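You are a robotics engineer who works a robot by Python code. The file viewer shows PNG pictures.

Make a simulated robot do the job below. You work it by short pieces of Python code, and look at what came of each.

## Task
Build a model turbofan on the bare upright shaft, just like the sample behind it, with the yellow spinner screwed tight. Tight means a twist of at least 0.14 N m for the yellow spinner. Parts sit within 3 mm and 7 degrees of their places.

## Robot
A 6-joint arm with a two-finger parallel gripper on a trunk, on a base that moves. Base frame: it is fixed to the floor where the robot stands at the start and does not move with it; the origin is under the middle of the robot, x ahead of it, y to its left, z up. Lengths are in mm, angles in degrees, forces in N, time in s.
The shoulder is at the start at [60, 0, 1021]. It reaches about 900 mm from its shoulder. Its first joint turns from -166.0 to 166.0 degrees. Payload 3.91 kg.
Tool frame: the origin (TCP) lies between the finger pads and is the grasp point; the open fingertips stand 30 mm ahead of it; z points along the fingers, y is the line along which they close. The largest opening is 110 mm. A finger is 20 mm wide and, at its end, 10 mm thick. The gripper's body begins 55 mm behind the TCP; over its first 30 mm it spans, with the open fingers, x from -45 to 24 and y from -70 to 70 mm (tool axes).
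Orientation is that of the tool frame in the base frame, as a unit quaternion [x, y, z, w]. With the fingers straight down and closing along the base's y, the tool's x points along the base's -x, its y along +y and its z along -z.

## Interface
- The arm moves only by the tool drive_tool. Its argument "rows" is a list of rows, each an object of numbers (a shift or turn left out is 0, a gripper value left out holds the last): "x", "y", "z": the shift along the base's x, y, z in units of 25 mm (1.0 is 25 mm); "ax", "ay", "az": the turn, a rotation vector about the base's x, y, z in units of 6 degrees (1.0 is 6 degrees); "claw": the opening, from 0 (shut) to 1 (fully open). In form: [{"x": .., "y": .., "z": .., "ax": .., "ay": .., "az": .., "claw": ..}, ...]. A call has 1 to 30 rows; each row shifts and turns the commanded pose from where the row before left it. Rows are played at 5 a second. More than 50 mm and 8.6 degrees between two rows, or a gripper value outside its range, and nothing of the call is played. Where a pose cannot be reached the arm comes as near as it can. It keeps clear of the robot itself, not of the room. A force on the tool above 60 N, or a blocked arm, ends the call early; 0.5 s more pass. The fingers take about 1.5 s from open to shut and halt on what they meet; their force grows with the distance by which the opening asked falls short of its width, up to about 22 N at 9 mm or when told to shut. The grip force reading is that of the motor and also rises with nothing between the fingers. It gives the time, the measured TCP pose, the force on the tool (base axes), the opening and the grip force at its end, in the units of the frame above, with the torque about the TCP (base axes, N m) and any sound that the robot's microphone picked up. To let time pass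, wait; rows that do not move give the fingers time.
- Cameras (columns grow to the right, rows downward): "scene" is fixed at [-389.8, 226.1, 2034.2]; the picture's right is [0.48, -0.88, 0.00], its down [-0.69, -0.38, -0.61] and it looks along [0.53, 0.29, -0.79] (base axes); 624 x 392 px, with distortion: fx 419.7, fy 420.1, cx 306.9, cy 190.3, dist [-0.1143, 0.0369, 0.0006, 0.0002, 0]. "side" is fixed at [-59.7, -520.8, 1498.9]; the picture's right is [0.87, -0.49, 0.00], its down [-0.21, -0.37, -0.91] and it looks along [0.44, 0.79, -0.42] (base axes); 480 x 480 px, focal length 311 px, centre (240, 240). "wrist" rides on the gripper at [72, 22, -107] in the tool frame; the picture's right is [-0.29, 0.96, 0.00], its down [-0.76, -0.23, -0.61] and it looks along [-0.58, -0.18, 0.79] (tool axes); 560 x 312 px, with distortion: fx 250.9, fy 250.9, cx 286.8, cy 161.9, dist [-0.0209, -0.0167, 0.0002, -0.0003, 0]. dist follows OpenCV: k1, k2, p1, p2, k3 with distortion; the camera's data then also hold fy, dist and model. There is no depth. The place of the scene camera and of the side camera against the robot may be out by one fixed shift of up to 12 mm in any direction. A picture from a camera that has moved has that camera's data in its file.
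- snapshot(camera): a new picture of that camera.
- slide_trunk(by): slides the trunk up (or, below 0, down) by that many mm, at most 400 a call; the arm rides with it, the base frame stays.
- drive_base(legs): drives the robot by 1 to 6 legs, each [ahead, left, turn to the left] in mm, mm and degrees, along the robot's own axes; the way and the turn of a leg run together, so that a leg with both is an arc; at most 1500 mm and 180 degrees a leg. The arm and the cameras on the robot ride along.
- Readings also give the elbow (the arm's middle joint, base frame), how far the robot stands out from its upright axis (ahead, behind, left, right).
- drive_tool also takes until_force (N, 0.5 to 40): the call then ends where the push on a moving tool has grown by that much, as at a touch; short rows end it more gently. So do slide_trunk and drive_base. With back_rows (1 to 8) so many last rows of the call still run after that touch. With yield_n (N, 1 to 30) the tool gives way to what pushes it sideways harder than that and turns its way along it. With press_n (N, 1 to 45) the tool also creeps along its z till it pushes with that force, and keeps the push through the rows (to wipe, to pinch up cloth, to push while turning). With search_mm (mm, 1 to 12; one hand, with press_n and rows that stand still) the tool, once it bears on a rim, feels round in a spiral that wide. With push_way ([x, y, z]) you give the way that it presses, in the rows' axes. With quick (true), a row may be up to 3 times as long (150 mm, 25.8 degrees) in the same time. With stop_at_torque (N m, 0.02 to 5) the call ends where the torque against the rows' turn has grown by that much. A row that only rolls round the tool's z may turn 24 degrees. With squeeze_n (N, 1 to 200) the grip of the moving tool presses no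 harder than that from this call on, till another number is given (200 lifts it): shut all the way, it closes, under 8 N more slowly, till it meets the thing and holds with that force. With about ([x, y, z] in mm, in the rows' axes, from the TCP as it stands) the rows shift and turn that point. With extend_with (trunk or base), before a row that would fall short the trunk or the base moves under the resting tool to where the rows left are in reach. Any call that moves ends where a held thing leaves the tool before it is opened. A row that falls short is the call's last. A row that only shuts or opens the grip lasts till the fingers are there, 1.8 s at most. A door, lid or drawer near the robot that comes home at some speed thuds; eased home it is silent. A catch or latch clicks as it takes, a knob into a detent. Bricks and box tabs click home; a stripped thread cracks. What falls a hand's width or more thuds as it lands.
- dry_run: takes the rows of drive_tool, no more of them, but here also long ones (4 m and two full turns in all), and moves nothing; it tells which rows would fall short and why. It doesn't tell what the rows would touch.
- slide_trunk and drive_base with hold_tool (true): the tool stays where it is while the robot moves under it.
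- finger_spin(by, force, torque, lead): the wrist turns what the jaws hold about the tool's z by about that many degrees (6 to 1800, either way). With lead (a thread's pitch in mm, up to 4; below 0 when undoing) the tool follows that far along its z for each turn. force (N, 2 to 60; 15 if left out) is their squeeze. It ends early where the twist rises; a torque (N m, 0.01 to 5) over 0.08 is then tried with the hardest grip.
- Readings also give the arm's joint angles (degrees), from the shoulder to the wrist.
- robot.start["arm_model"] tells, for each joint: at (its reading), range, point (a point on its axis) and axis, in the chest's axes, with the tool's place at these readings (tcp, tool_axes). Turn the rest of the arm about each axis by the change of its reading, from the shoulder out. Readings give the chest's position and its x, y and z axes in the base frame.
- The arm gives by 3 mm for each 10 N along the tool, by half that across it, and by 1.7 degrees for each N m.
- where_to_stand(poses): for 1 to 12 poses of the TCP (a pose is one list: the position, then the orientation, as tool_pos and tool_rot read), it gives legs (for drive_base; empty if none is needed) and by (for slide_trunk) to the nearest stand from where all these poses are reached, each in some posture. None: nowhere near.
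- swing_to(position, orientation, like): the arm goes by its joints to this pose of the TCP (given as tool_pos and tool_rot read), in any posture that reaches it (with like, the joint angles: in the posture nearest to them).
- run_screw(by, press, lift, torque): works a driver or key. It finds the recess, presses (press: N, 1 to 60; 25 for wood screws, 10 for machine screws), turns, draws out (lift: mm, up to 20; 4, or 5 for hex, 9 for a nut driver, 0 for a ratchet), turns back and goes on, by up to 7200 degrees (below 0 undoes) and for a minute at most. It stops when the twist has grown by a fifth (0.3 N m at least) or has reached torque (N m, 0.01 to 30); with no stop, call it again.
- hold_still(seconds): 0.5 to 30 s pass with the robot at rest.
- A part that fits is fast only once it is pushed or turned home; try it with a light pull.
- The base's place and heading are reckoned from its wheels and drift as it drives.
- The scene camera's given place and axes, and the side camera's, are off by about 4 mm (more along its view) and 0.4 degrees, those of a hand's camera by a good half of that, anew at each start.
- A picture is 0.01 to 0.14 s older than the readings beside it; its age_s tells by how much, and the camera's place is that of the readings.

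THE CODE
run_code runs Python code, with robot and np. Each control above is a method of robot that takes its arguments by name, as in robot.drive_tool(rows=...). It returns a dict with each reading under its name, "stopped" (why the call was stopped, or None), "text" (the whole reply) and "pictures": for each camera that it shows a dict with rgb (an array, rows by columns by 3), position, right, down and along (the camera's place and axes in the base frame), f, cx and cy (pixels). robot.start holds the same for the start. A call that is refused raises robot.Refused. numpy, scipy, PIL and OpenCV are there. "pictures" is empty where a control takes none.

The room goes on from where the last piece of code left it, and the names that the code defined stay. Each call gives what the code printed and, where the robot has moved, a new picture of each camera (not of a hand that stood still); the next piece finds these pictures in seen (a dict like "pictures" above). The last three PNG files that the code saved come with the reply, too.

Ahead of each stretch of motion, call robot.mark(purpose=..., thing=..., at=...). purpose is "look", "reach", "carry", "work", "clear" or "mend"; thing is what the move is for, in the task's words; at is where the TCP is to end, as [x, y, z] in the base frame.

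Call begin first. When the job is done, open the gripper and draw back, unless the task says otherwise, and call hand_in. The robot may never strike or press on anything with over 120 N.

Request:
begin()

```text
The code runs in /workdir/runs/start0.
clock: 0.0
tool_pos: [330.8, 188.4, 1258.6]
tool_rot: [0.0, 1.0, -0.001, 0.001]
ft_force: [-1.3, -1.0, 1.0]
torque: [0.01, 0.02, -0.01]
opening: 109.9
grasp_force: 0.0
joint angles: [-34.6, 5.0, 0.0, 66.4, 0.0, 108.6, 34.6]
elbow: [60.5, 2.1, 1386.3]
trunk travel left (down, up): [-461.0, 129.0]
robot x, y, heading: [-1.7, 1.6, -0.1]
stands out: [385.0, 296.0, 296.0, 296.0]
chest position: [-0.5, -0.2, 1020.3]
chest axes: [[1.0, 0.0, -0.0001], [0.0, 1.0, -0.0008], [0.0001, 0.0008, 1.0]]
at 0 s; pictures: scene, wrist, side
```

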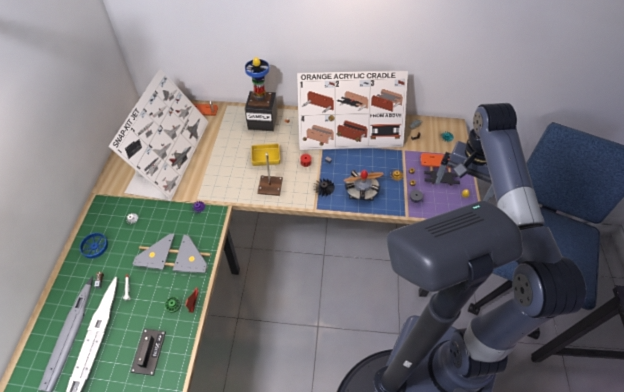

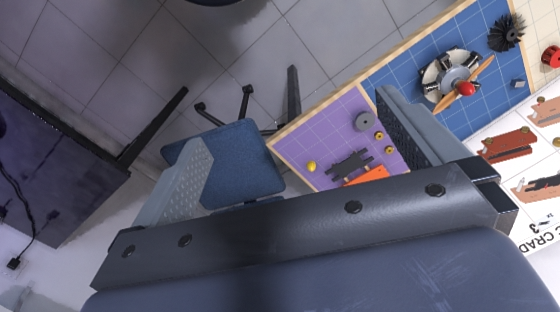

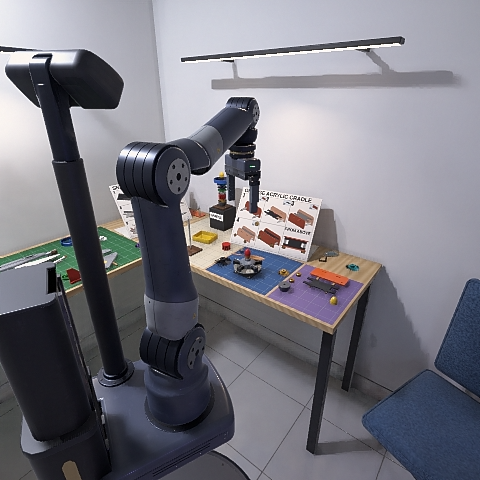

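```python
from PIL import Image
import cv2
s=robot.start
for k,v in s.items():
    if k!='pictures': print(k,v)
for c,p in s['pictures'].items():
    print(c,{k:(v if k!='rgb' else v.shape) for k,v in p.items()})
def crop(p,box,sc,name):
    im=Image.fromarray(p['rgb'] if isinstance(p,dict) else p).crop(box)
    im=im.resize((int(im.width*sc),int(im.height*sc)),Image.BICUBIC); im.save(name)
P=s['pictures']
crop(P['scene'],(190,40,350,220),6,'a.png')
crop(P['scene'],(310,110,490,230),6,'b.png')
crop(P['scene'],(30,180,250,392),5,'c.png')
```

```text
stopped None
text clock: 0.0
tool_pos: [330.8, 188.4, 1258.6]
tool_rot: [0.0, 1.0, -0.001, 0.001]
ft_force: [-1.3, -1.0, 1.0]
torque: [0.01, 0.02, -0.01]
opening: 109.9
grasp_force: 0.0
joint angles: [-34.6, 5.0, 0.0, 66.4, 0.0, 108.6, 34.6]
elbow: [60.5, 2.1, 1386.3]
trunk travel left (down, up): [-461.0, 129.0]
robot x, y, heading: [-1.7, 1.6, -0.1]
stands out: [385.0, 296.0, 296.0, 296.0]
chest position: [-0.5, -0.2, 1020.3]
chest axes: [[1.0, 0.0, -0.0001], [0.0, 1.0, -0.0008], [0.0001, 0.0008, 1.0]]
clock 0.0
tool_pos [330.8, 188.4, 1258.6]
tool_rot [0.0, 1.0, -0.001, 0.001]
ft_force [-1.3, -1.0, 1.0]
torque [0.01, 0.02, -0.01]
opening 109.9
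grasp_force 0.0
joint angles [-34.6, 5.0, 0.0, 66.4, 0.0, 108.6, 34.6]
elbow [60.5, 2.1, 1386.3]
trunk travel left (down, up) [-461.0, 129.0]
robot x, y, heading [-1.7, 1.6, -0.1]
stands out [385.0, 296.0, 296.0, 296.0]
chest position [-0.5, -0.2, 1020.3]
chest axes [[1.0, 0.0, -0.0001], [0.0, 1.0, -0.0008], [0.0001, 0.0008, 1.0]]
arm_model {'at': [-34.64, 5.01, 0.0, 66.4, 0.0, 108.6, 34.64], 'range': [[-164.0, 164.0], [-84.0, 118.0], [0.0, 0.0], [2.0, 152.0], [-164.0, 164.0], [-115.0, 115.0], [-172.0, 172.0]], 'point': [[59.9, -0.7, -165.5], [59.9, -0.8, 0.2], [67.7, 4.6, 109.0], [61.4, 0.0, 365.4], [153.1, 63.4, 371.3], [331.2, 186.4, 444.3], [331.2, 186.5, 374.3]], 'axis': [[0.0001, 0.0008, -1.0], [-0.5685, 0.8227, 0.0006], [0.0, 0.0, 0.0], [-0.5685, 0.8227, 0.0006], [0.7797, 0.5386, 0.3193], [-0.5684, 0.8227, 0.0005], [0.0001, 0.0007, -1.0]], 'slides': [False, False, False, False, False, False, False], 'tcp': [331.2, 186.6, 239.3], 'tool_axes': [[-1.0, 0.0, -0.0001], [0.0, 1.0, 0.0007], [0.0001, 0.0007, -1.0]]}
scene {'position': array([-389.8,  226.1, 2034.2]), 'right': array([ 0.4807, -0.8769,  0.    ]), 'down': array([-0.695 , -0.381 , -0.6097]), 'along': array([ 0.5347,  0.2931, -0.7926]), 'f': 419.7, 'cx': 306.9, 'cy': 190.3, 'fy': 420.1, 'dist': array([-0.1143,  0.0369,  0.0006,  0.0002,  0.    ]), 'model': 'radial', 'age_s': 0.071, 'rgb': (392, 624, 3)}
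wrist {'position': array([ 259.8,  211.6, 1366.7]), 'right': array([ 0.2897,  0.9572, -0.0019]), 'down': array([ 0.7609, -0.2291,  0.607 ]), 'along': array([ 0.5806, -0.1773, -0.7947]), 'f': 250.9, 'cx': 286.8, 'cy': 161.9, 'fy': 250.9, 'dist': array([-0.0209, -0.0167,  0.0002, -0.0003,  0.    ]), 'model': 'radial', 'age_s': 0.023, 'rgb': (312, 560, 3)}
side {'position': array([ -59.7, -520.8, 1498.9]), 'right': array([ 0.8728, -0.488 ,  0.    ]), 'down': array([-0.2073, -0.3707, -0.9053]), 'along': array([ 0.4418,  0.7902, -0.4247]), 'f': 311.2, 'cx': 240.0, 'cy': 240.0, 'age_s': 0.105, 'rgb': (480, 480, 3)}
at 0 s; pictures: a.png, b.png, c.png
```

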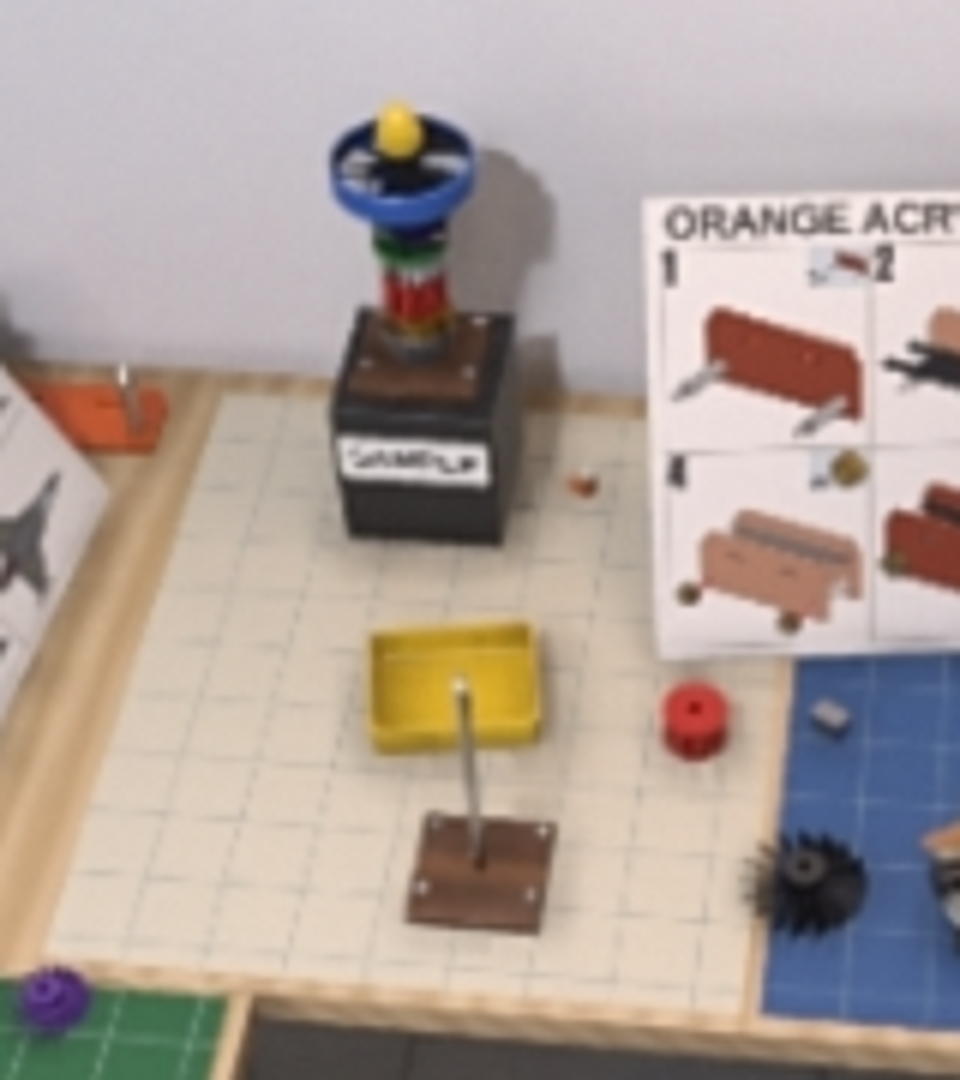

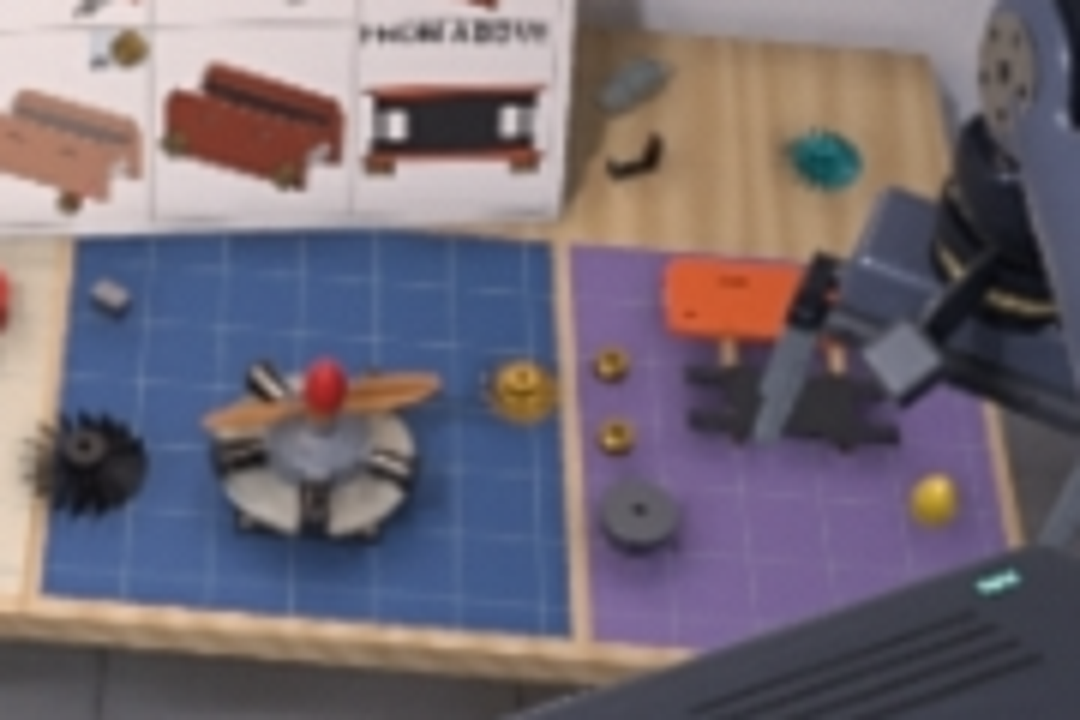

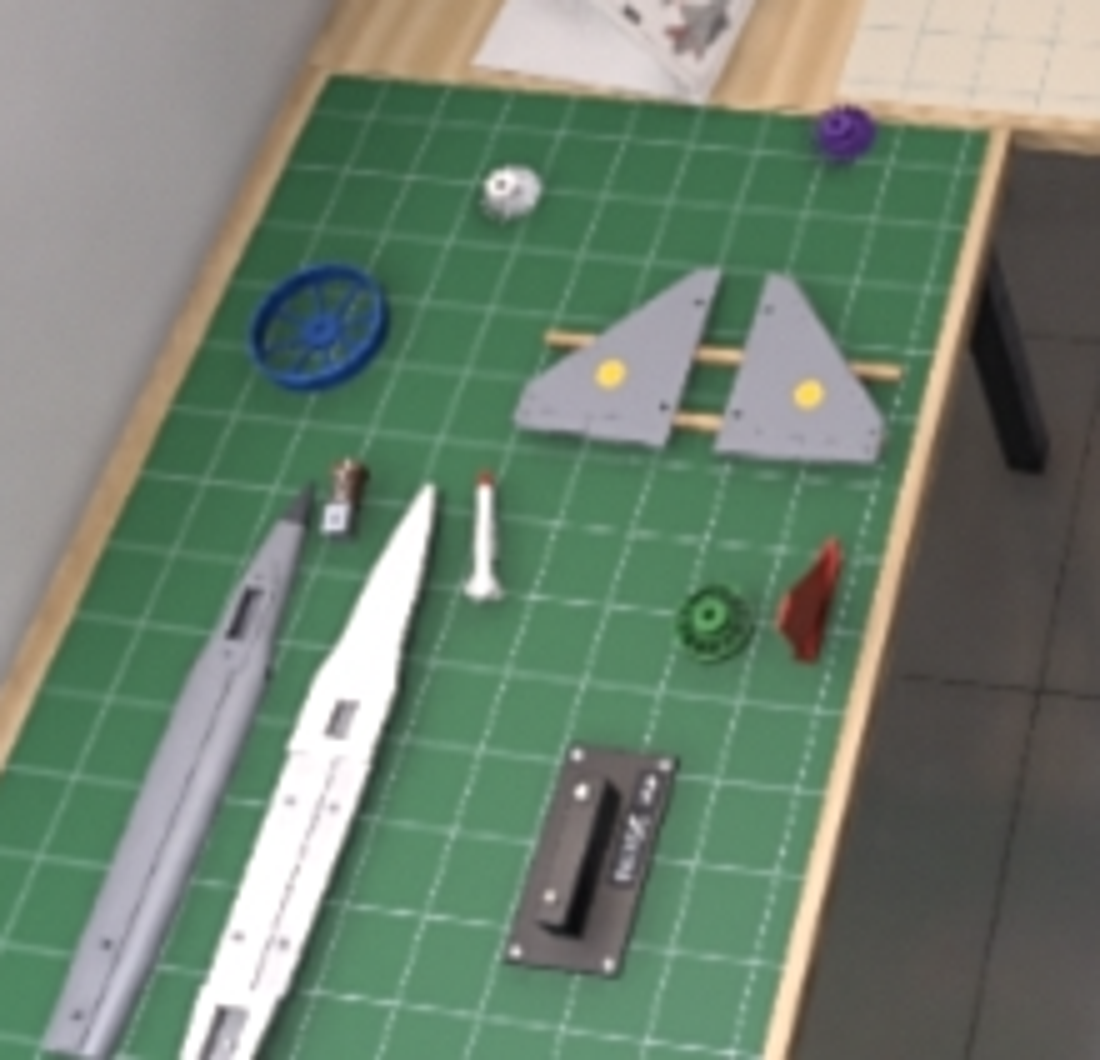

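```python
crop(P['side'],(180,160,280,270),9,'a.png')
crop(P['side'],(200,230,390,340),6,'b.png')
crop(P['wrist'],(280,0,560,200),4,'c.png')
```

```text
at 0 s; pictures: a.png, b.png, c.png
```

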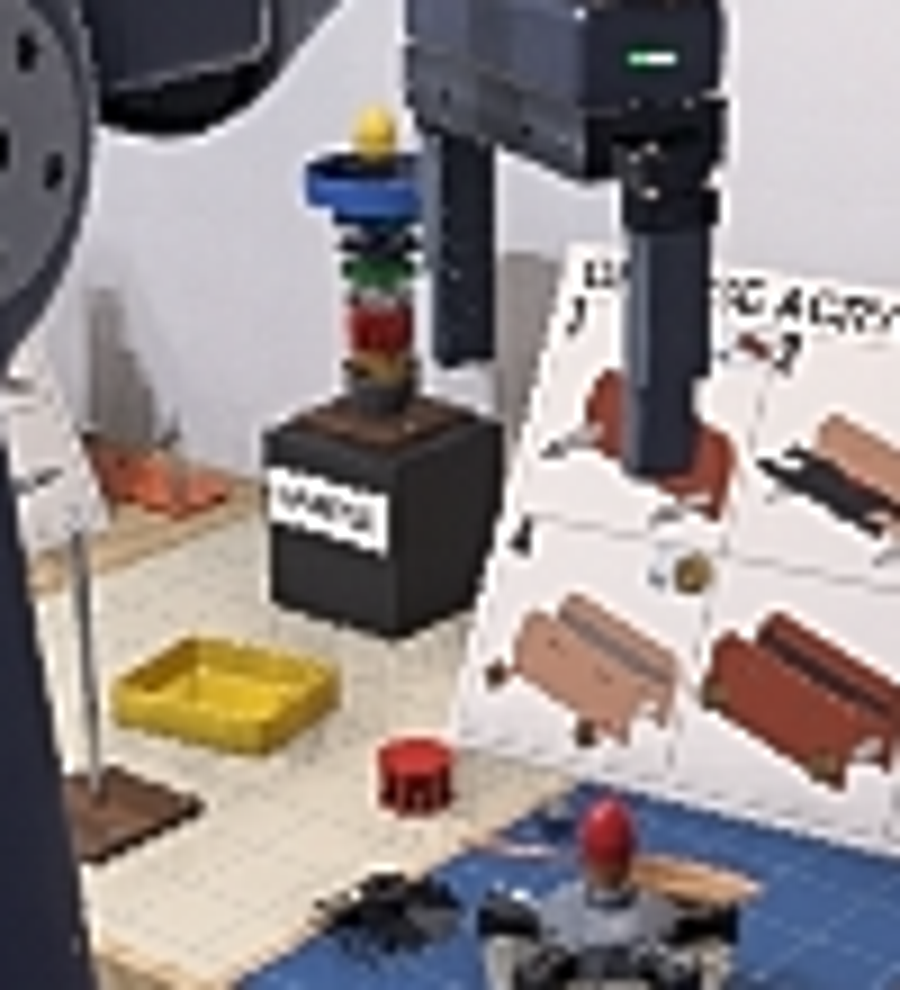

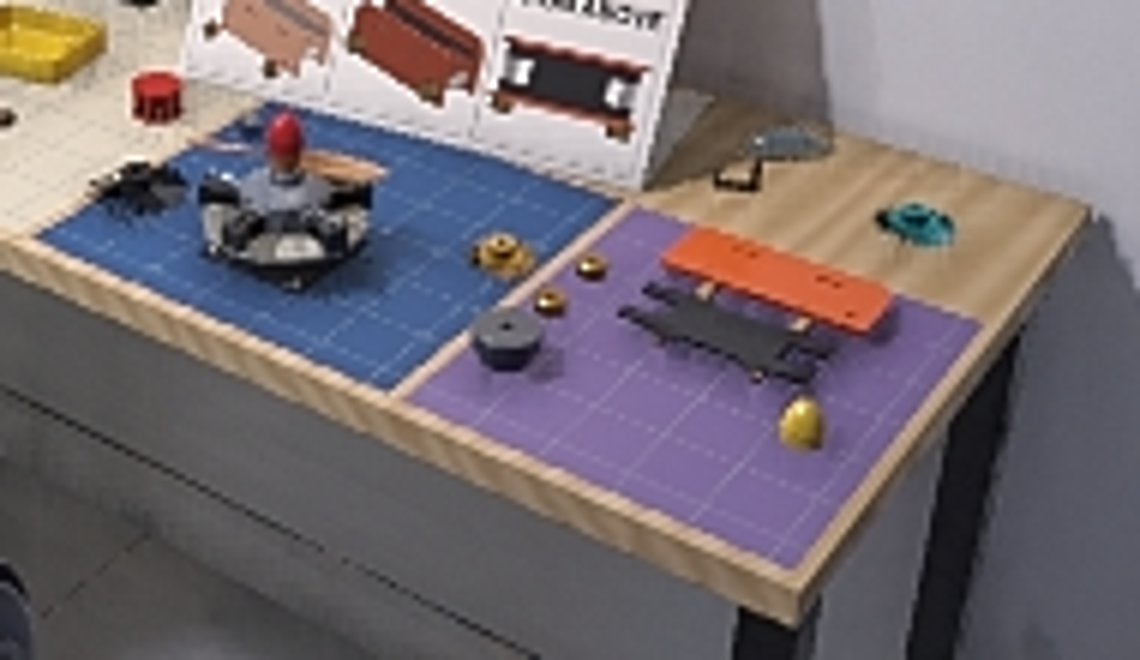

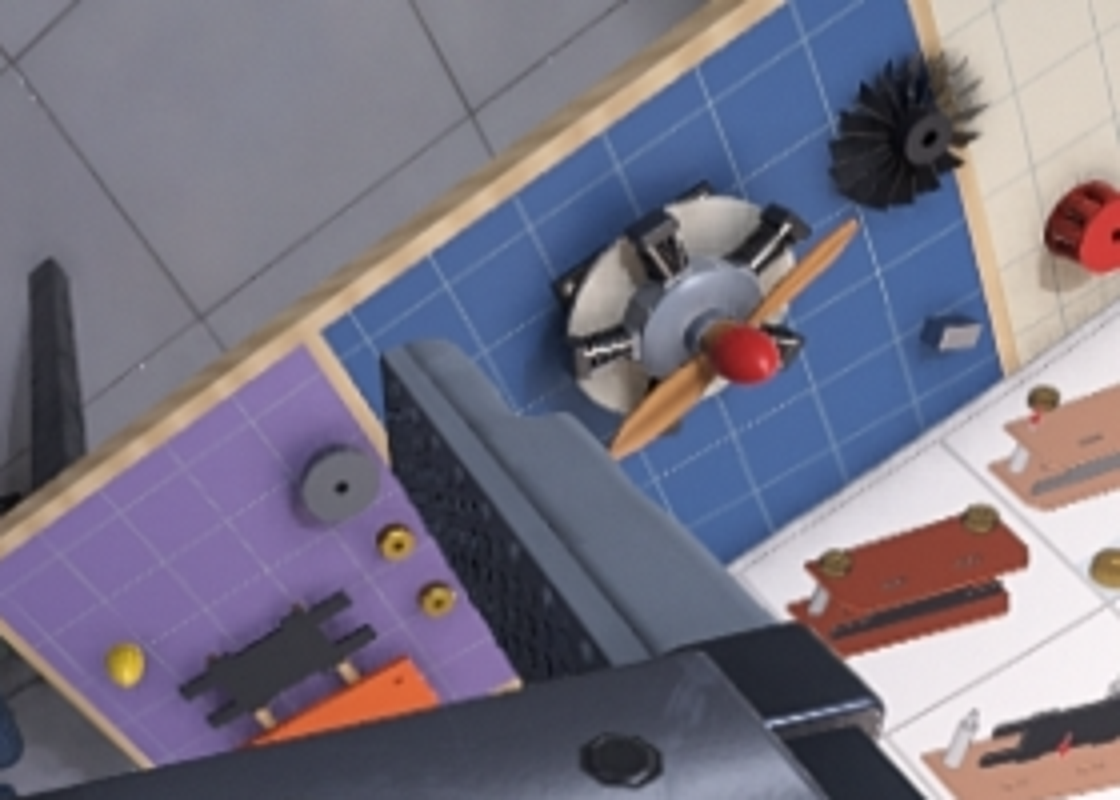

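```python
from scipy.spatial.transform import Rotation as Rot
def Kd(p):
    K=np.array([[p['f'],0,p['cx']],[0,p.get('fy',p['f']),p['cy']],[0,0,1.]])
    return K,np.array(p.get('dist',np.zeros(5)),float)
def Rc(p):
    M=np.array([p['right'],p['down'],p['along']],float).T
    u,_,vt=np.linalg.svd(M); return u@vt
def ray(p,u,v):
    K,d=Kd(p)
    x=cv2.undistortPointsIter(np.array([[[u,v]]],float),K,d,None,None,(3,50,1e-9))[0,0]
    r=Rc(p)@np.array([x[0],x[1],1]); return np.array(p['position'],float),r/np.linalg.norm(r)
def onz(p,u,v,z):
    o,r=ray(p,u,v); return o+r*(z-o[2])/r[2]
def proj(p,X):
    X=np.atleast_2d(np.array(X,float)); K,d=Kd(p)
    Xc=(X-np.array(p['position']))@Rc(p)
    return cv2.projectPoints(Xc,np.zeros(3),np.zeros(3),K,d)[0][:,0,:]
def tri(obs):
    A=np.zeros((3,3));b=np.zeros(3);R=[ray(*o) for o in obs]
    for o,r in R:
        M=np.eye(3)-np.outer(r,r);A+=M;b+=M@o
    X=np.linalg.solve(A,b)
    return X.round(1),[round(float(np.linalg.norm(np.cross(X-o,r))),1) for o,r in R]
S,W,D=P['scene'],P['wrist'],P['side']
def c(box,sc,x,y): return (box[0]+x/sc-.5,box[1]+y/sc-.5)
sa=lambda x,y:(S,*c((190,40),6,x,y)); sb=lambda x,y:(S,*c((310,110),6,x,y)); sc_=lambda x,y:(S,*c((30,180),5,x,y))
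da=lambda x,y:(D,*c((180,160),9,x,y)); db=lambda x,y:(D,*c((200,230),6,x,y)); wc=lambda x,y:(W,*c((280,0),4,x,y))
print('grey top',tri([sb(639,510),db(507,326),wc(341,487)]))
print('red top',tri([sa(695,708),da(416,754),wc(1115,234)]))
print('spinner',tri([sb(935,498),db(802,424),wc(125,665)]))
print('gold top',tri([sb(522,380),db(505,240)]))
print('teal top',tri([sb(828,150),db(918,212)]))
print('fan top',tri([sa(805,866),da(385,885),wc(929,138)]))
print('shaft top',tri([sa(460,684),da(78,530)]))
print('shaft base',tri([sa(479,862),da(97,802)]))
print('sample top',tri([sa(397,103),da(376,104)]))
print('mat corner',tri([sb(592,640),db(402,397),wc(303,343)]))
print('blue mat corner',tri([sb(42,594),db(34,237)]))
print('sample box corner',tri([sa(502,546),da(395,638)]))
imgs=[robot.snapshot(camera='scene') for i in range(8)]
print(imgs[0].keys())
```

```text
grey top (array([606.8, 313.6, 810.2]), [5.4, 1.7, 6.2])
red top (array([568.4, 758.2, 811.9]), [4.5, 3.6, 7.3])
spinner (array([716.5, 150.7, 796.3]), [7.1, 1.0, 6.8])
gold top (array([686.3, 420.8, 798.2]), [1.1, 1.1])
teal top (array([990.7, 307.1, 794.9]), [0.6, 0.6])
fan top (array([489. , 636.5, 807.7]), [4.7, 3.2, 6.6])
shaft top (array([408.3, 826. , 956.7]), [1.7, 1.7])
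shaft base (array([406.8, 825.3, 793.9]), [1.3, 1.3])
sample top (array([ 692.9, 1038.2, 1111.4]), [0.1, 0.1])
mat corner (array([517.7, 306.3, 788.7]), [5.9, 2.8, 6.8])
blue mat corner (array([396.9, 617.7, 783.8]), [0.3, 0.3])
sample box corner (array([661.9, 965.4, 786.8]), [0.5, 0.5])
dict_keys(['stopped', 'text', 'taken', 'pictures'])
at 0 s; pictures: none, as the robot has not moved
```

```python
def avg(cam,n=8):
    L=[robot.snapshot(camera=cam)['pictures'][cam] for i in range(n)]
    p=dict(L[-1]); p['rgb']=np.mean([l['rgb'] for l in L],0).round().astype(np.uint8)
    p['sd']=np.std([l['rgb'].astype(float) for l in L],0).mean()
    return p
S2=avg('scene');D2=avg('side');print(S2['sd'],D2['sd'])
a=Image.fromarray(S2['rgb']).crop((235,52,280,112)).resize((630,840),Image.LANCZOS)
b=Image.fromarray(D2['rgb']).crop((207,168,237,213)).resize((560,840),Image.LANCZOS)
im=Image.new('RGB',(1190,840));im.paste(a,(0,0));im.paste(b,(630,0));im.save('a.png')
# ortho map
def ortho(p,x0,x1,y0,y1,z,res):
    xs=np.arange(x0,x1,res);ys=np.arange(y1,y0,-res)
    X,Y=np.meshgrid(xs,ys)
    uv=proj(p,np.c_[X.ravel(),Y.ravel(),np.full(X.size,z)]).reshape(*X.shape,2).astype(np.float32)
    return cv2.remap(p['rgb'],uv[...,0],uv[...,1],cv2.INTER_CUBIC)
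o=ortho(S2,-700,1200,-400,1500,785,2).copy()
for x in range(-600,1200,200):
    cv2.line(o,((x+700)//2,0),((x+700)//2,950),(255,255,255),1);cv2.putText(o,str(x),((x+700)//2+2,940),0,.45,(255,0,0),1)
for y in range(-200,1500,200):
    cv2.line(o,(0,(1500-y)//2),(950,(1500-y)//2),(255,255,255),1);cv2.putText(o,str(y),(2,(1500-y)//2-2),0,.45,(255,0,0),1)
cv2.circle(o,(350,750),148,(255,0,0),2)
Image.fromarray(o).save('b.png')
for n,q in dict(purple=sc_(836,125),white=sc_(502,185),blue=sc_(320,328),green=sc_(711,614)).items(): print(n,onz(*q,803).round())
for n,q in dict(inner=sc_(1010,130),e2=sc_(795,1055),e3=sb(0,612),e4=sb(660,665)).items(): print(n,onz(*q,785).round())
```

```text
0.7193021054200558 0.6884383607762068
purple [ 191. 1002.  803.]
white [  30. 1183.  803.]
blue [-123. 1214.  803.]
green [-148.  840.  803.]
inner [258. 897. 785.]
e2 [-330.  639.  785.]
e3 [373. 633. 785.]
e4 [528. 268. 785.]
at 0 s; pictures: a.png, b.png
```

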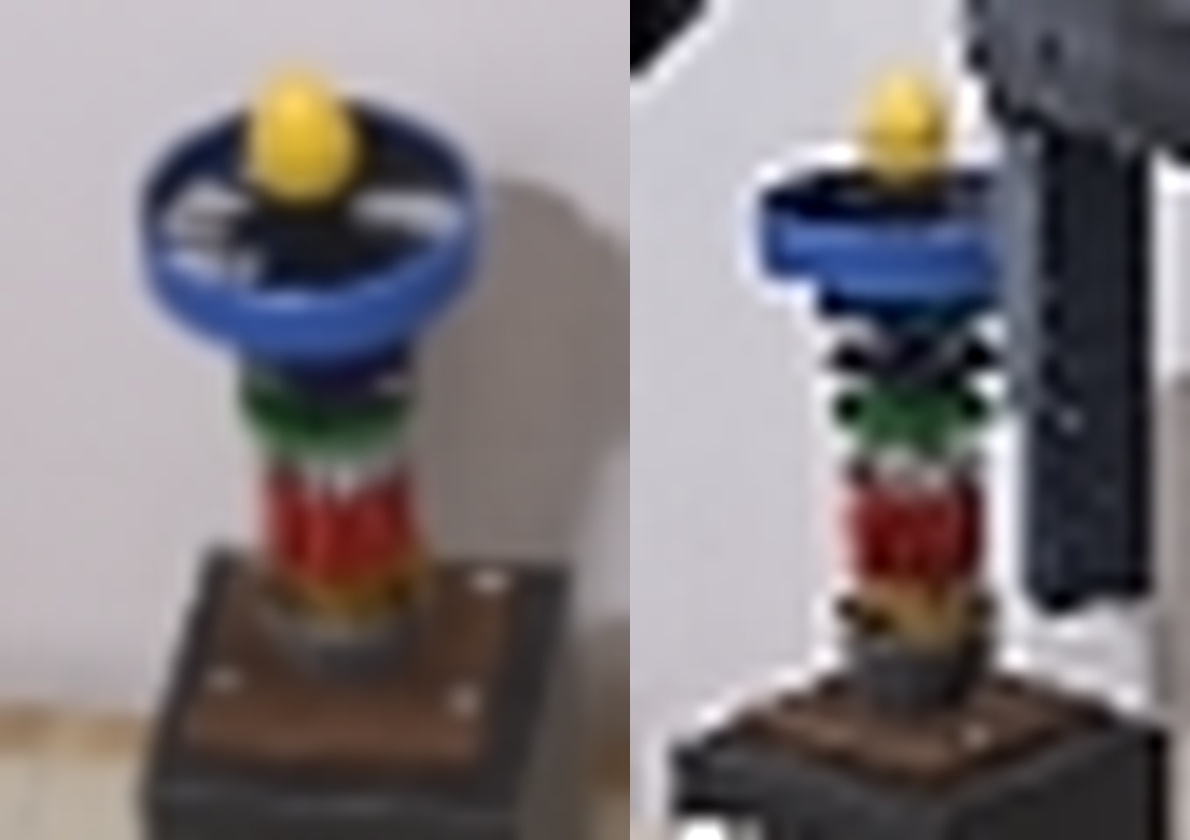

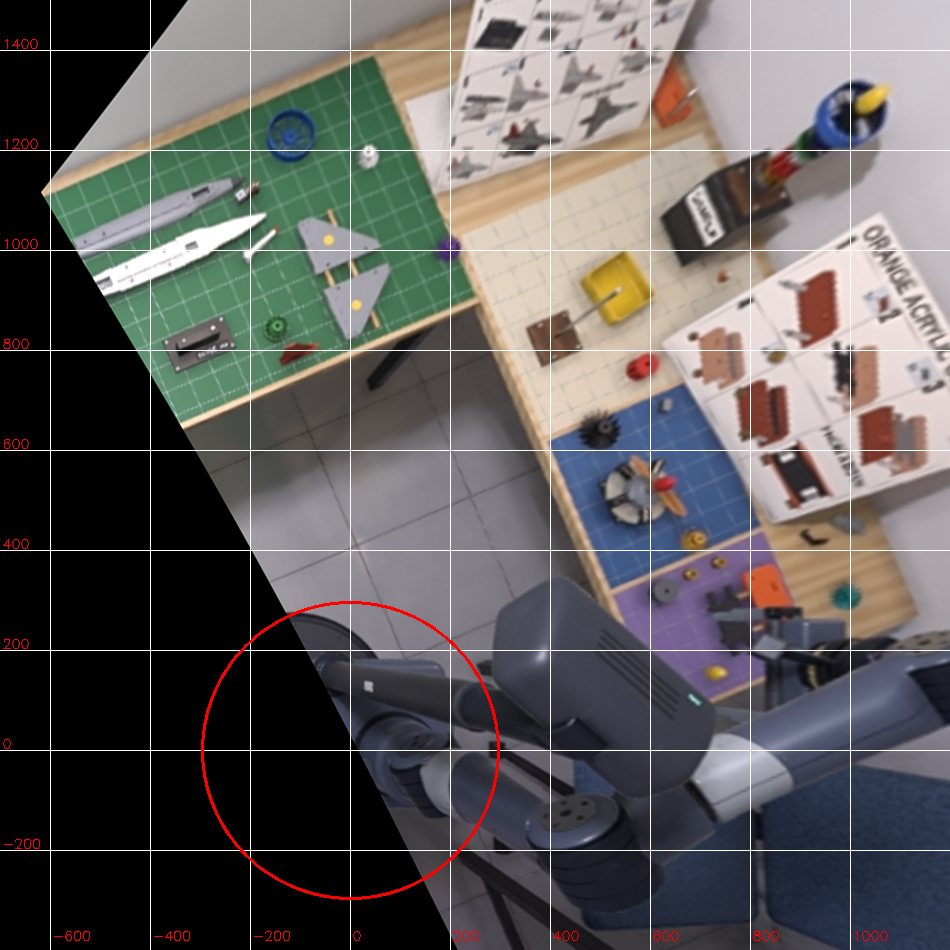

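```python
g=lambda a,gm:(255*(a/255.)**gm).astype(np.uint8)
a=Image.fromarray(g(S2['rgb'],.55)).crop((235,52,280,112)).resize((630,840),Image.BICUBIC)
b=Image.fromarray(g(D2['rgb'],.55)).crop((207,168,237,213)).resize((560,840),Image.BICUBIC)
im=Image.new('RGB',(1190,840));im.paste(a,(0,0));im.paste(b,(630,0));im.save('a.png')
crop(g(D2['rgb'],.7),(0,0,480,480),2.2,'b.png')
crop(g(S2['rgb'],.7),(180,80,624,392),2.6,'c.png')
for n,q in dict(mast=(115,378),plat1=(232,410),plat2=(212,362),plat3=(215,437),plat4=(115,465),armbase=(180,408)).items(): print(n,onz(D,*q,855).round(),onz(D,*q,820).round())
O=np.array([258,897.]);eu=np.array([.394,-.919]);ev=np.array([.919,.394])
uv=lambda X:np.array([(np.array(X[:2])-O)@eu,(np.array(X[:2])-O)@ev]).round()
for n,q in dict(leg1=(S,236,273),legR=(D,312,452),legR2=(D,346,390)).items():
    X=onz(*q,0);print(n,X.round(),uv(X))
print(tri([(S,476,207),(D,107,70)]))
print(robot.where_to_stand(poses=[[607,314,820,0,1,0,0],[407,825,1000,0,1,0,0],[-123,1214,820,0,1,0,0]])['text'])
print(robot.where_to_stand(poses=[[991,307,820,0,1,0,0],[407,825,1000,0,1,0,0]])['text'])
```

```text
mast [-60. 120. 855.] [-60. 155. 820.]
plat1 [ 155. -100.  855.] [166. -78. 820.]
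plat2 [173.  48. 855.] [186.  79. 820.]
plat3 [  95. -137.  855.] [ 104. -116.  820.]
plat4 [-95. -92. 855.] [-97. -69. 820.]
armbase [ 54. -39. 855.] [ 60. -12. 820.]
leg1 [ 312. 1043.    0.] [-113.  107.]
legR [664.  91.   0.] [901.  55.]
legR2 [1053.  254.    0.] [904. 477.]
(array([  43.1,  175.4, 1537. ]), [3.6, 3.6])
legs: [[150.0, 675.0, 0.0], [0.0, 0.0, 15.0]]
by: 100.0
legs: [[375.0, 300.0, 0.0], [0.0, 0.0, 30.0]]
by: 100.0
at 0 s; pictures: scene, wrist, side, a.png, b.png, c.png
```

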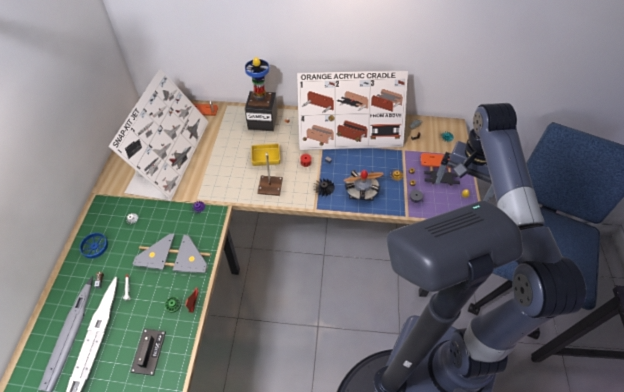

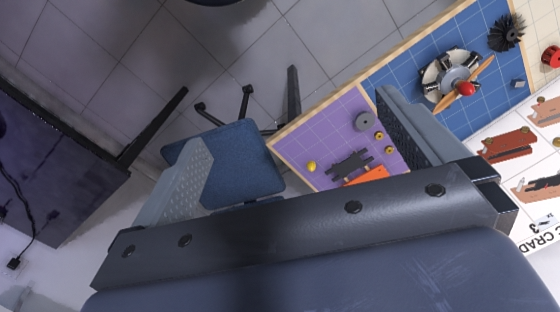

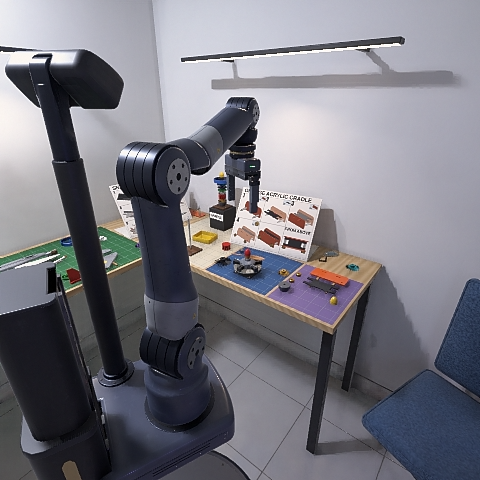

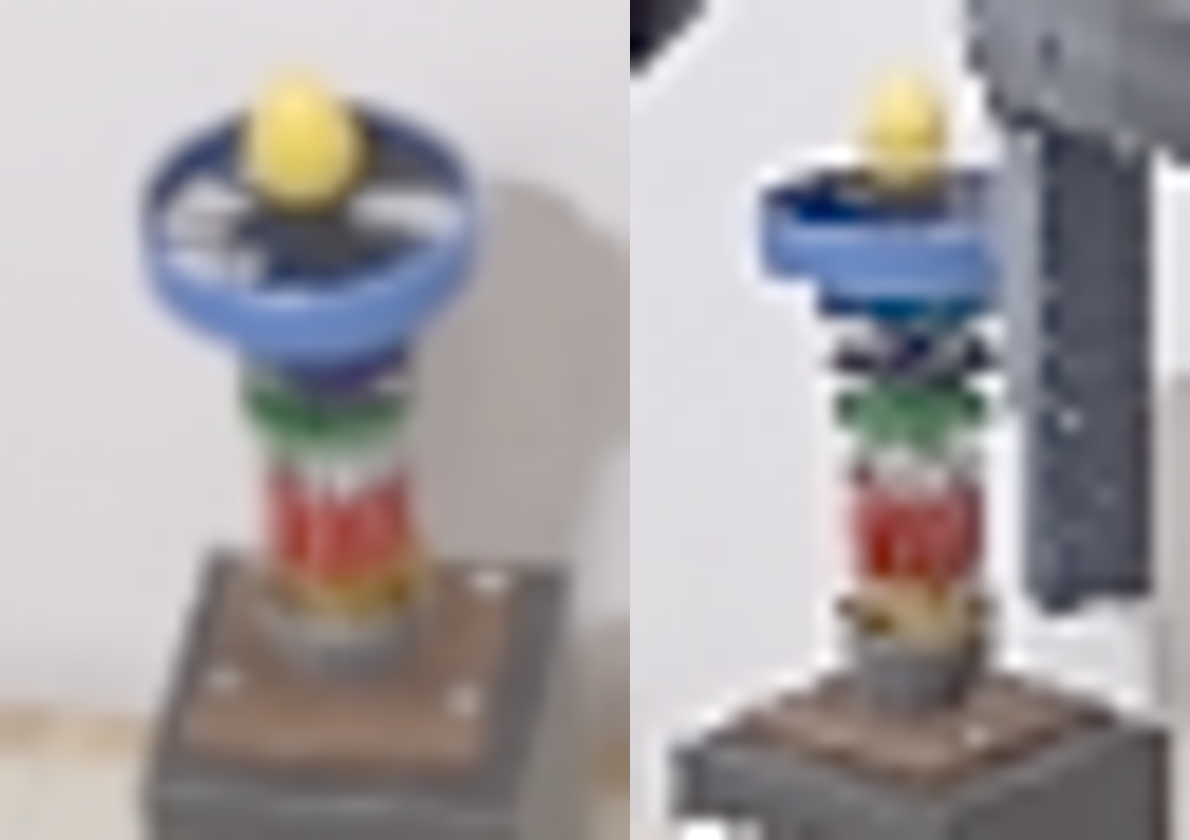

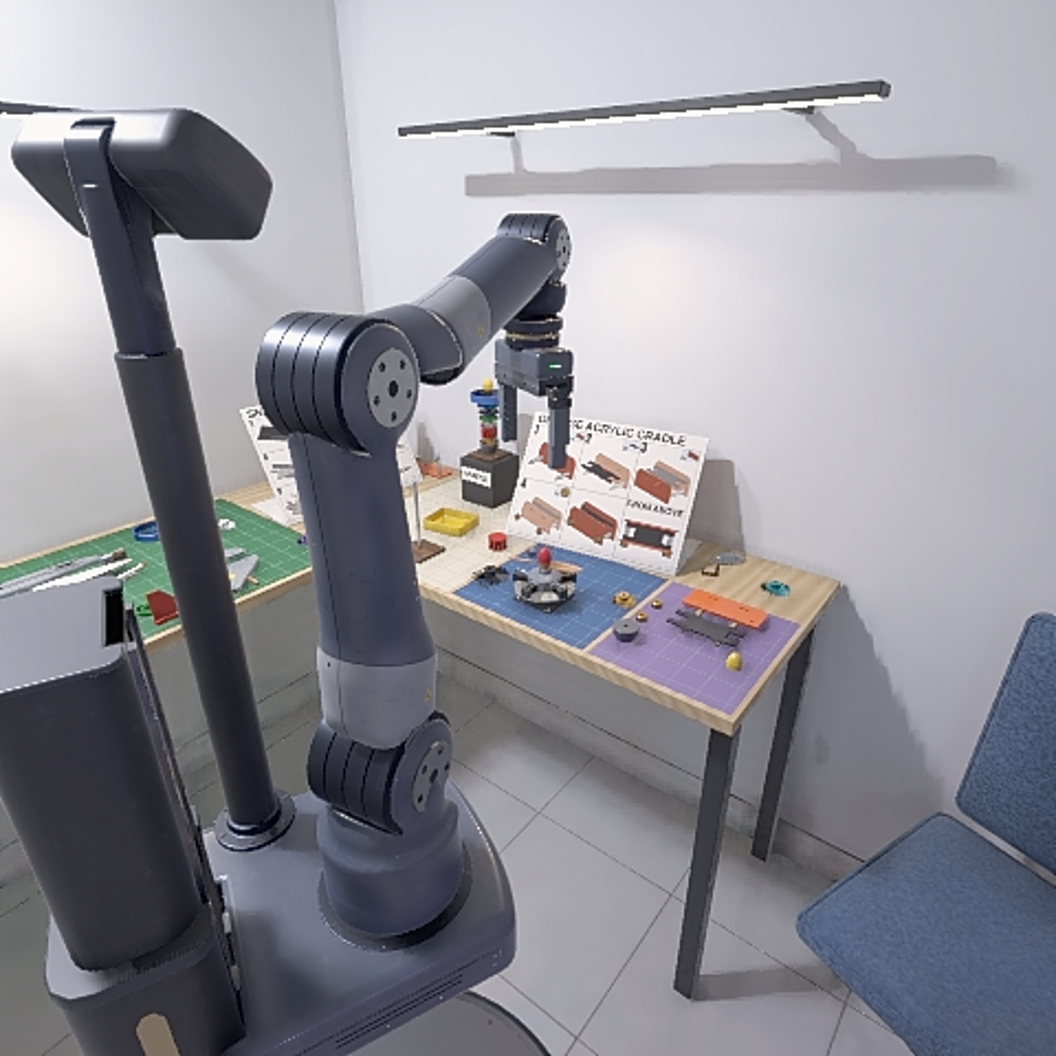

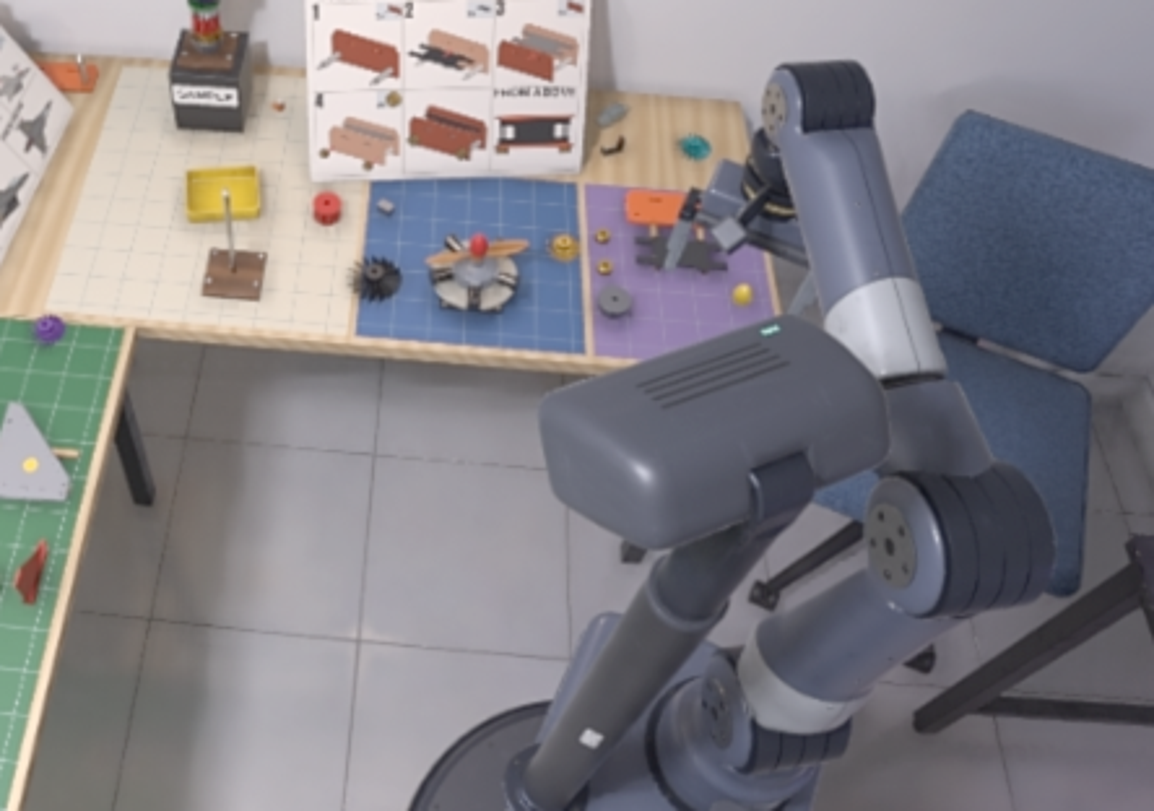

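```python
from scipy.optimize import least_squares
AM=s['arm_model'];JI=[0,1,3,4,5,6]
at=np.array(AM['at'])[JI];PT=np.array(AM['point'])[JI];AX=np.array(AM['axis'])[JI];AX/=np.linalg.norm(AX,axis=1)[:,None]
RG=np.array(AM['range'])[JI];T0=np.array(AM['tcp']);R0=Rot.from_matrix(np.array(AM['tool_axes']).T).as_matrix()
def fk(q,full=False):
    R=np.eye(3);t=np.zeros(3);pts=[]
    for i in range(6):
        pts.append(R@PT[i]+t)
        Ri=cv2.Rodrigues(AX[i]*np.radians(q[i]-at[i]))[0]
        t=t+R@(PT[i]-Ri@PT[i]);R=R@Ri
    return (R@T0+t,R@R0,pts) if full else (R@T0+t,R@R0)
def ik(p,R,ch,q0):
    cp,cR=ch;pl=cR.T@(p-cp);Rl=cR.T@R
    def f(q):
        a,b=fk(q);return np.r_[a-pl,200*cv2.Rodrigues(b@Rl.T)[0].ravel()]
    r=least_squares(f,q0,method='lm');return r.x,np.abs(r.fun).max()
def ori(psi,t):
    p,t=np.radians([psi,t]);z=np.array([np.sin(t)*np.cos(p),np.sin(t)*np.sin(p),-np.cos(t)]);x=np.array([np.cos(t)*np.cos(p),np.cos(t)*np.sin(p),np.sin(t)])
    return np.c_[x,np.cross(z,x),z]
def chest(x,y,h,z=1020.3): return np.array([x,y,z]),Rot.from_euler('z',h,degrees=True).as_matrix()
B=O+380*eu-245*ev;print(B)
CH=chest(*B,53);sh=CH[0]+CH[1]@PT[1]
parts=dict(shaft=(407,825,810),shafttop=(407,825,1000),grey=(607,314,802),gold=(686,421,805),red=(568,758,805),white=(30,1183,805),green=(-148,840,805),purple=(191,1002,805),teal=(991,307,805),blue=(-123,1214,805),fan=(489,637,810),spin=(716,151,810))
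for n,X in parts.items():
    X=np.array(X,float);az=np.degrees(np.arctan2(*(X-sh)[1::-1]));print(n,'az',round(az),'d',round(np.linalg.norm((X-sh)[:2])))
    q=np.array([53-az,40,80,0,60,90.])
    for dl,t in[(90,0),(90,45),(60,45),(40,45),(25,45),(15,45)]:
        R=ori(az+dl,t);q2,e=ik(X-20*R[:,2],R,CH,q)
        if e<1:q=q2
        print('   ',dl,t,q2.round(),round(e,1))
```

```text
[182.565 451.25 ]
shaft az 60 d 377
    90 0 [ -7.  38. 105.  -0.  36.  90.] 0.0
    90 45 [16. 51. 99. 47. 62. 32.] 0.0
    60 45 [ 18.  46. 114.  75.  47.  28.] 0.0
    40 45 [ 15.  44. 124. 105.  40.  17.] 0.0
    25 45 [  9.  43. 129. 133.  40.   8.] 0.0
    15 45 [  3.  43. 132. 152.  41.   3.] 0.0
shafttop az 60 d 377
    90 0 [-7. 17. 95. -0. 68. 90.] 0.0
    90 45 [16. 27. 94. 41. 82. 53.] 0.0
    60 45 [ 18.  16. 110.  53.  62.  66.] 0.0
    40 45 [ 15.   8. 118.  60.  46.  77.] 0.0
    25 45 [  9.   3. 124.  62.  32.  90.] 0.0
    15 45 [  3.   1. 126.  59.  21. 104.] 0.0
grey az -25 d 429
    90 0 [78. 44. 95. -0. 41. 90.] 0.0
    90 45 [99. 56. 88. 47. 65. 38.] 0.0
    60 45 [100.  50. 105.  73.  47.  35.] 0.0
    40 45 [ 97.  47. 114. 102.  38.  26.] 0.0
    25 45 [ 92.  46. 120. 130.  35.  15.] 0.0
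    15 45 [ 87.  46. 123. 150.  34.   8.] 0.0
gold az -9 d 473
    90 0 [62. 48. 86. -0. 46. 90.] 0.0
    90 45 [81. 59. 79. 46. 68. 43.] 0.0
    60 45 [82. 52. 97. 70. 48. 43.] 0.0
    40 45 [ 79.  49. 107.  96.  36.  35.] 0.0
    25 45 [ 74.  47. 112. 124.  31.  24.] 0.0
    15 45 [ 70.  47. 115. 146.  29.  15.] 0.0
red az 37 d 435
    90 0 [16. 45. 94. -0. 42. 90.] 0.0
    90 45 [36. 56. 87. 47. 65. 39.] 0.0
    60 45 [ 38.  50. 104.  73.  47.  37.] 0.0
    40 45 [ 34.  47. 114. 101.  38.  27.] 0.0
    25 45 [ 29.  46. 119. 129.  34.  17.] 0.0
    15 45 [ 25.  45. 122. 149.  33.   9.] 0.0
white az 105 d 710
    90 0 [-52.  94. -10.  -0.  95.  90.] 3.0
    90 45 [-40.  99. -10.  44.  96.  81.] 10.2
    60 45 [-40.  78.  36.  50.  61.  84.] 0.0
    40 45 [-43.  70.  53.  58.  40.  90.] 0.0
    25 45 [-46.  67.  61.  63.  25.  96.] 0.0
    15 45 [-48.  65.  64.  62.  15. 105.] 0.0
green az 137 d 501
    90 0 [-84.  51.  79.   0.  49.  90.] 0.0
    90 45 [-66.  62.  73.  46.  70.  47.] 0.0
    60 45 [-66.  54.  91.  68.  48.  48.] 0.0
    40 45 [-69.  51. 101.  93.  35.  41.] 0.0
    25 45 [-73.  49. 107. 120.  28.  30.] 0.0
    15 45 [-77.  48. 110. 142.  25.  19.] 0.0
purple az 93 d 504
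    90 0 [-40.  52.  79.  -0.  50.  90.] 0.0
    90 45 [-23.  62.  72.  46.  70.  47.] 0.0
    60 45 [-22.  54.  91.  68.  48.  49.] 0.0
    40 45 [-25.  51. 101.  92.  35.  42.] 0.0
    25 45 [-30.  49. 107. 119.  28.  31.] 0.0
    15 45 [-34.  48. 109. 142.  25.  20.] 0.0
teal az -14 d 795
    90 0 [ 67.  94. -10.  -0.  82.  90.] 42.3
    90 45 [ 78.  99. -10.  44.  83.  83.] 53.1
    60 45 [ 78.  99. -10.  43.  73. 104.] 14.3
    40 45 [ 76.  87.  17.  43.  52. 112.] 0.0
    25 45 [ 73.  80.  32.  40.  35. 123.] 0.0
    15 45 [ 71.  77.  37.  31.  26. 138.] 0.0
blue az 116 d 793
    90 0 [-63.  94. -10.  -0.  83.  90.] 39.9
    90 45 [-51.  99. -10.  44.  83.  83.] 41.6
    60 45 [-52.  99. -10.  43.  73. 104.] 10.7
    40 45 [-54.  86.  18.  43.  51. 111.] 0.0
    25 45 [-57.  79.  33.  40.  34. 122.] 0.0
    15 45 [-59.  77.  38.  32.  25. 137.] 0.0
fan az 27 d 303
    90 0 [ 26.  32. 119.  -0.  29.  90.] 0.0
    90 45 [ 54.  47. 111.  48.  58.  23.] 0.0
    60 45 [ 57.  44. 126.  78.  46.  15.] 0.0
    40 45 [ 55.  43. 135. 109.  44.   2.] 0.0
    25 45 [ 49.  45. 141. 136.  49.  -5.] 0.0
    15 45 [ 41.  46. 144. 154.  53.  -6.] 0.0
spin az -35 d 606
    90 0 [88. 64. 51. -0. 65. 90.] 0.0
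    90 45 [103.  74.  43.  44.  81.  61.] 0.0
    60 45 [103.  63.  68.  59.  53.  66.] 0.0
    40 45 [100.  58.  80.  75.  35.  66.] 0.0
    25 45 [96. 55. 86. 94. 23. 61.] 0.0
    15 45 [ 93.  54.  89. 115.  16.  50.] 0.0
at 0 s; pictures: none, as the robot has not moved
```

```python
pairs=[([sb(639,510),db(507,326)],wc(341,487)),([sa(695,708),da(416,754)],wc(1115,234)),([sb(935,498),db(802,424)],wc(125,665)),([sa(805,866),da(385,885)],wc(929,138)),([sb(592,640),db(402,397)],wc(303,343)),([sb(612,360),db(591,263)],wc(438,601)),([sb(617,433),db(550,298)],wc(398,545)),([sb(325,385),db(286,134)],wc(743,352))]
XS=[tri(a)[0] for a,b in pairs]
def f(d): return np.concatenate([proj(W,X+d)[0]-np.array(b[1:]) for X,(a,b) in zip(XS,pairs)])
r=least_squares(f,np.zeros(3));print(r.x,r.fun.round(1));SH=r.x
for n,o in dict(posterTR=[(S,407,71),(D,321.5,198.5)],posterBR=[(S,403,146),(D,306,261)],engine=[sb(325,360),db(286,112)],prop=[sb(440,383),db(388,172)],fin=[sc_(836,540),(D,68,271)],blue=[sc_(320,328),(D,68,241)],white=[sc_(510,192),(D,102.5,237.5)],jetTL=[(S,108,147),(D,109,185.5)]).items():
    X,e=tri(o);print(n,X+SH.round(),uv(X),e)
```

```text
[-14.23463293  -8.19687191   3.47999287] [-0.3 -0.4  0.5  0.3  0.4 -0.1 -0.6 -0.2 -0.2 -0.2 -0.   0.  -0.3 -0.4
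  0.5  0.8]
posterTR [ 956.7  522.4 1052.7] [618. 511.] [0.4, 0.4]
posterBR [828.1 443.4 788.9] [640. 361.] [1.4, 1.4]
engine [541.6 506.3 899.1] [469. 123.] [1.3, 1.3]
prop [589.7 446.1 864.5] [543. 143.] [0.4, 0.4]
fin [-125.9  753.9  868.5] [ -22. -393.] [26.6, 26.6]
blue [-139.  1208.8  801.1] [-445. -226.] [2.6, 2.6]
white [  21.2 1175.4  795.4] [-351.  -92.] [3.0, 3.0]
jetTL [ 107.5 1248.1 1053.6] [-384.   16.] [4.9, 4.9]
at 0 s; pictures: none, as the robot has not moved
```

```python
def show(r,keys=('stopped','clock','tool_pos','tool_rot','ft_force','torque','opening','grasp_force','joint angles','robot x, y, heading','chest position')):
    print({k:r.get(k) for k in keys})
B=np.array([164,443.])
robot.mark(purpose='reach',thing='grey nozzle and the other turbofan parts',at=[213,820,1258])
r=robot.drive_base(legs=[[143,172,53]]);print(r['text'])
x,y,h=r['robot x, y, heading']
if r['stopped'] is None and abs(h-53)<6:
    d=Rot.from_euler('z',-h,degrees=True).apply([B[0]-x,B[1]-y,0])
    mid=r
    r=robot.drive_base(legs=[[float(d[0]),float(d[1]),0]]);print(r['text'])
last=r
if mid['pictures']: crop(mid['pictures']['wrist'],(0,0,560,312),2,'a.png')
```

```text
clock: 2.8
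tool_pos: [92.9, 587.1, 1259.6]
tool_rot: [-0.453, 0.892, -0.001, 0.0]
ft_force: [0.5, 0.8, -0.7]
torque: [0.03, -0.02, 0.0]
opening: 109.9
grasp_force: 0.0
joint angles: [-34.6, 5.0, 0.0, 66.4, -0.1, 108.6, 34.6]
elbow: [86.0, 260.3, 1387.0]
trunk travel left (down, up): [-461.0, 129.0]
robot x, y, heading: [51.1, 208.1, 53.6]
stands out: [385.0, 296.0, 296.0, 296.0]
chest position: [49.3, 209.3, 1020.8]
chest axes: [[0.5906, 0.8069, -0.0001], [-0.8069, 0.5906, -0.0006], [-0.0004, 0.0004, 1.0]]
clock: 4.9
tool_pos: [203.7, 821.3, 1258.9]
tool_rot: [-0.452, 0.892, -0.001, 0.0]
ft_force: [-0.1, 0.1, -0.5]
torque: [0.0, -0.03, 0.03]
opening: 109.9
grasp_force: 0.0
joint angles: [-34.6, 5.0, 0.0, 66.4, 0.0, 108.6, 34.6]
elbow: [199.9, 493.1, 1384.6]
trunk travel left (down, up): [-461.0, 129.0]
robot x, y, heading: [161.9, 443.0, 53.8]
stands out: [385.0, 296.0, 296.0, 296.0]
chest position: [160.9, 443.1, 1020.1]
chest axes: [[0.5922, 0.8058, -0.0002], [-0.8058, 0.5922, -0.0008], [-0.0005, 0.0007, 1.0]]
at 5 s; pictures: scene, wrist, side
```

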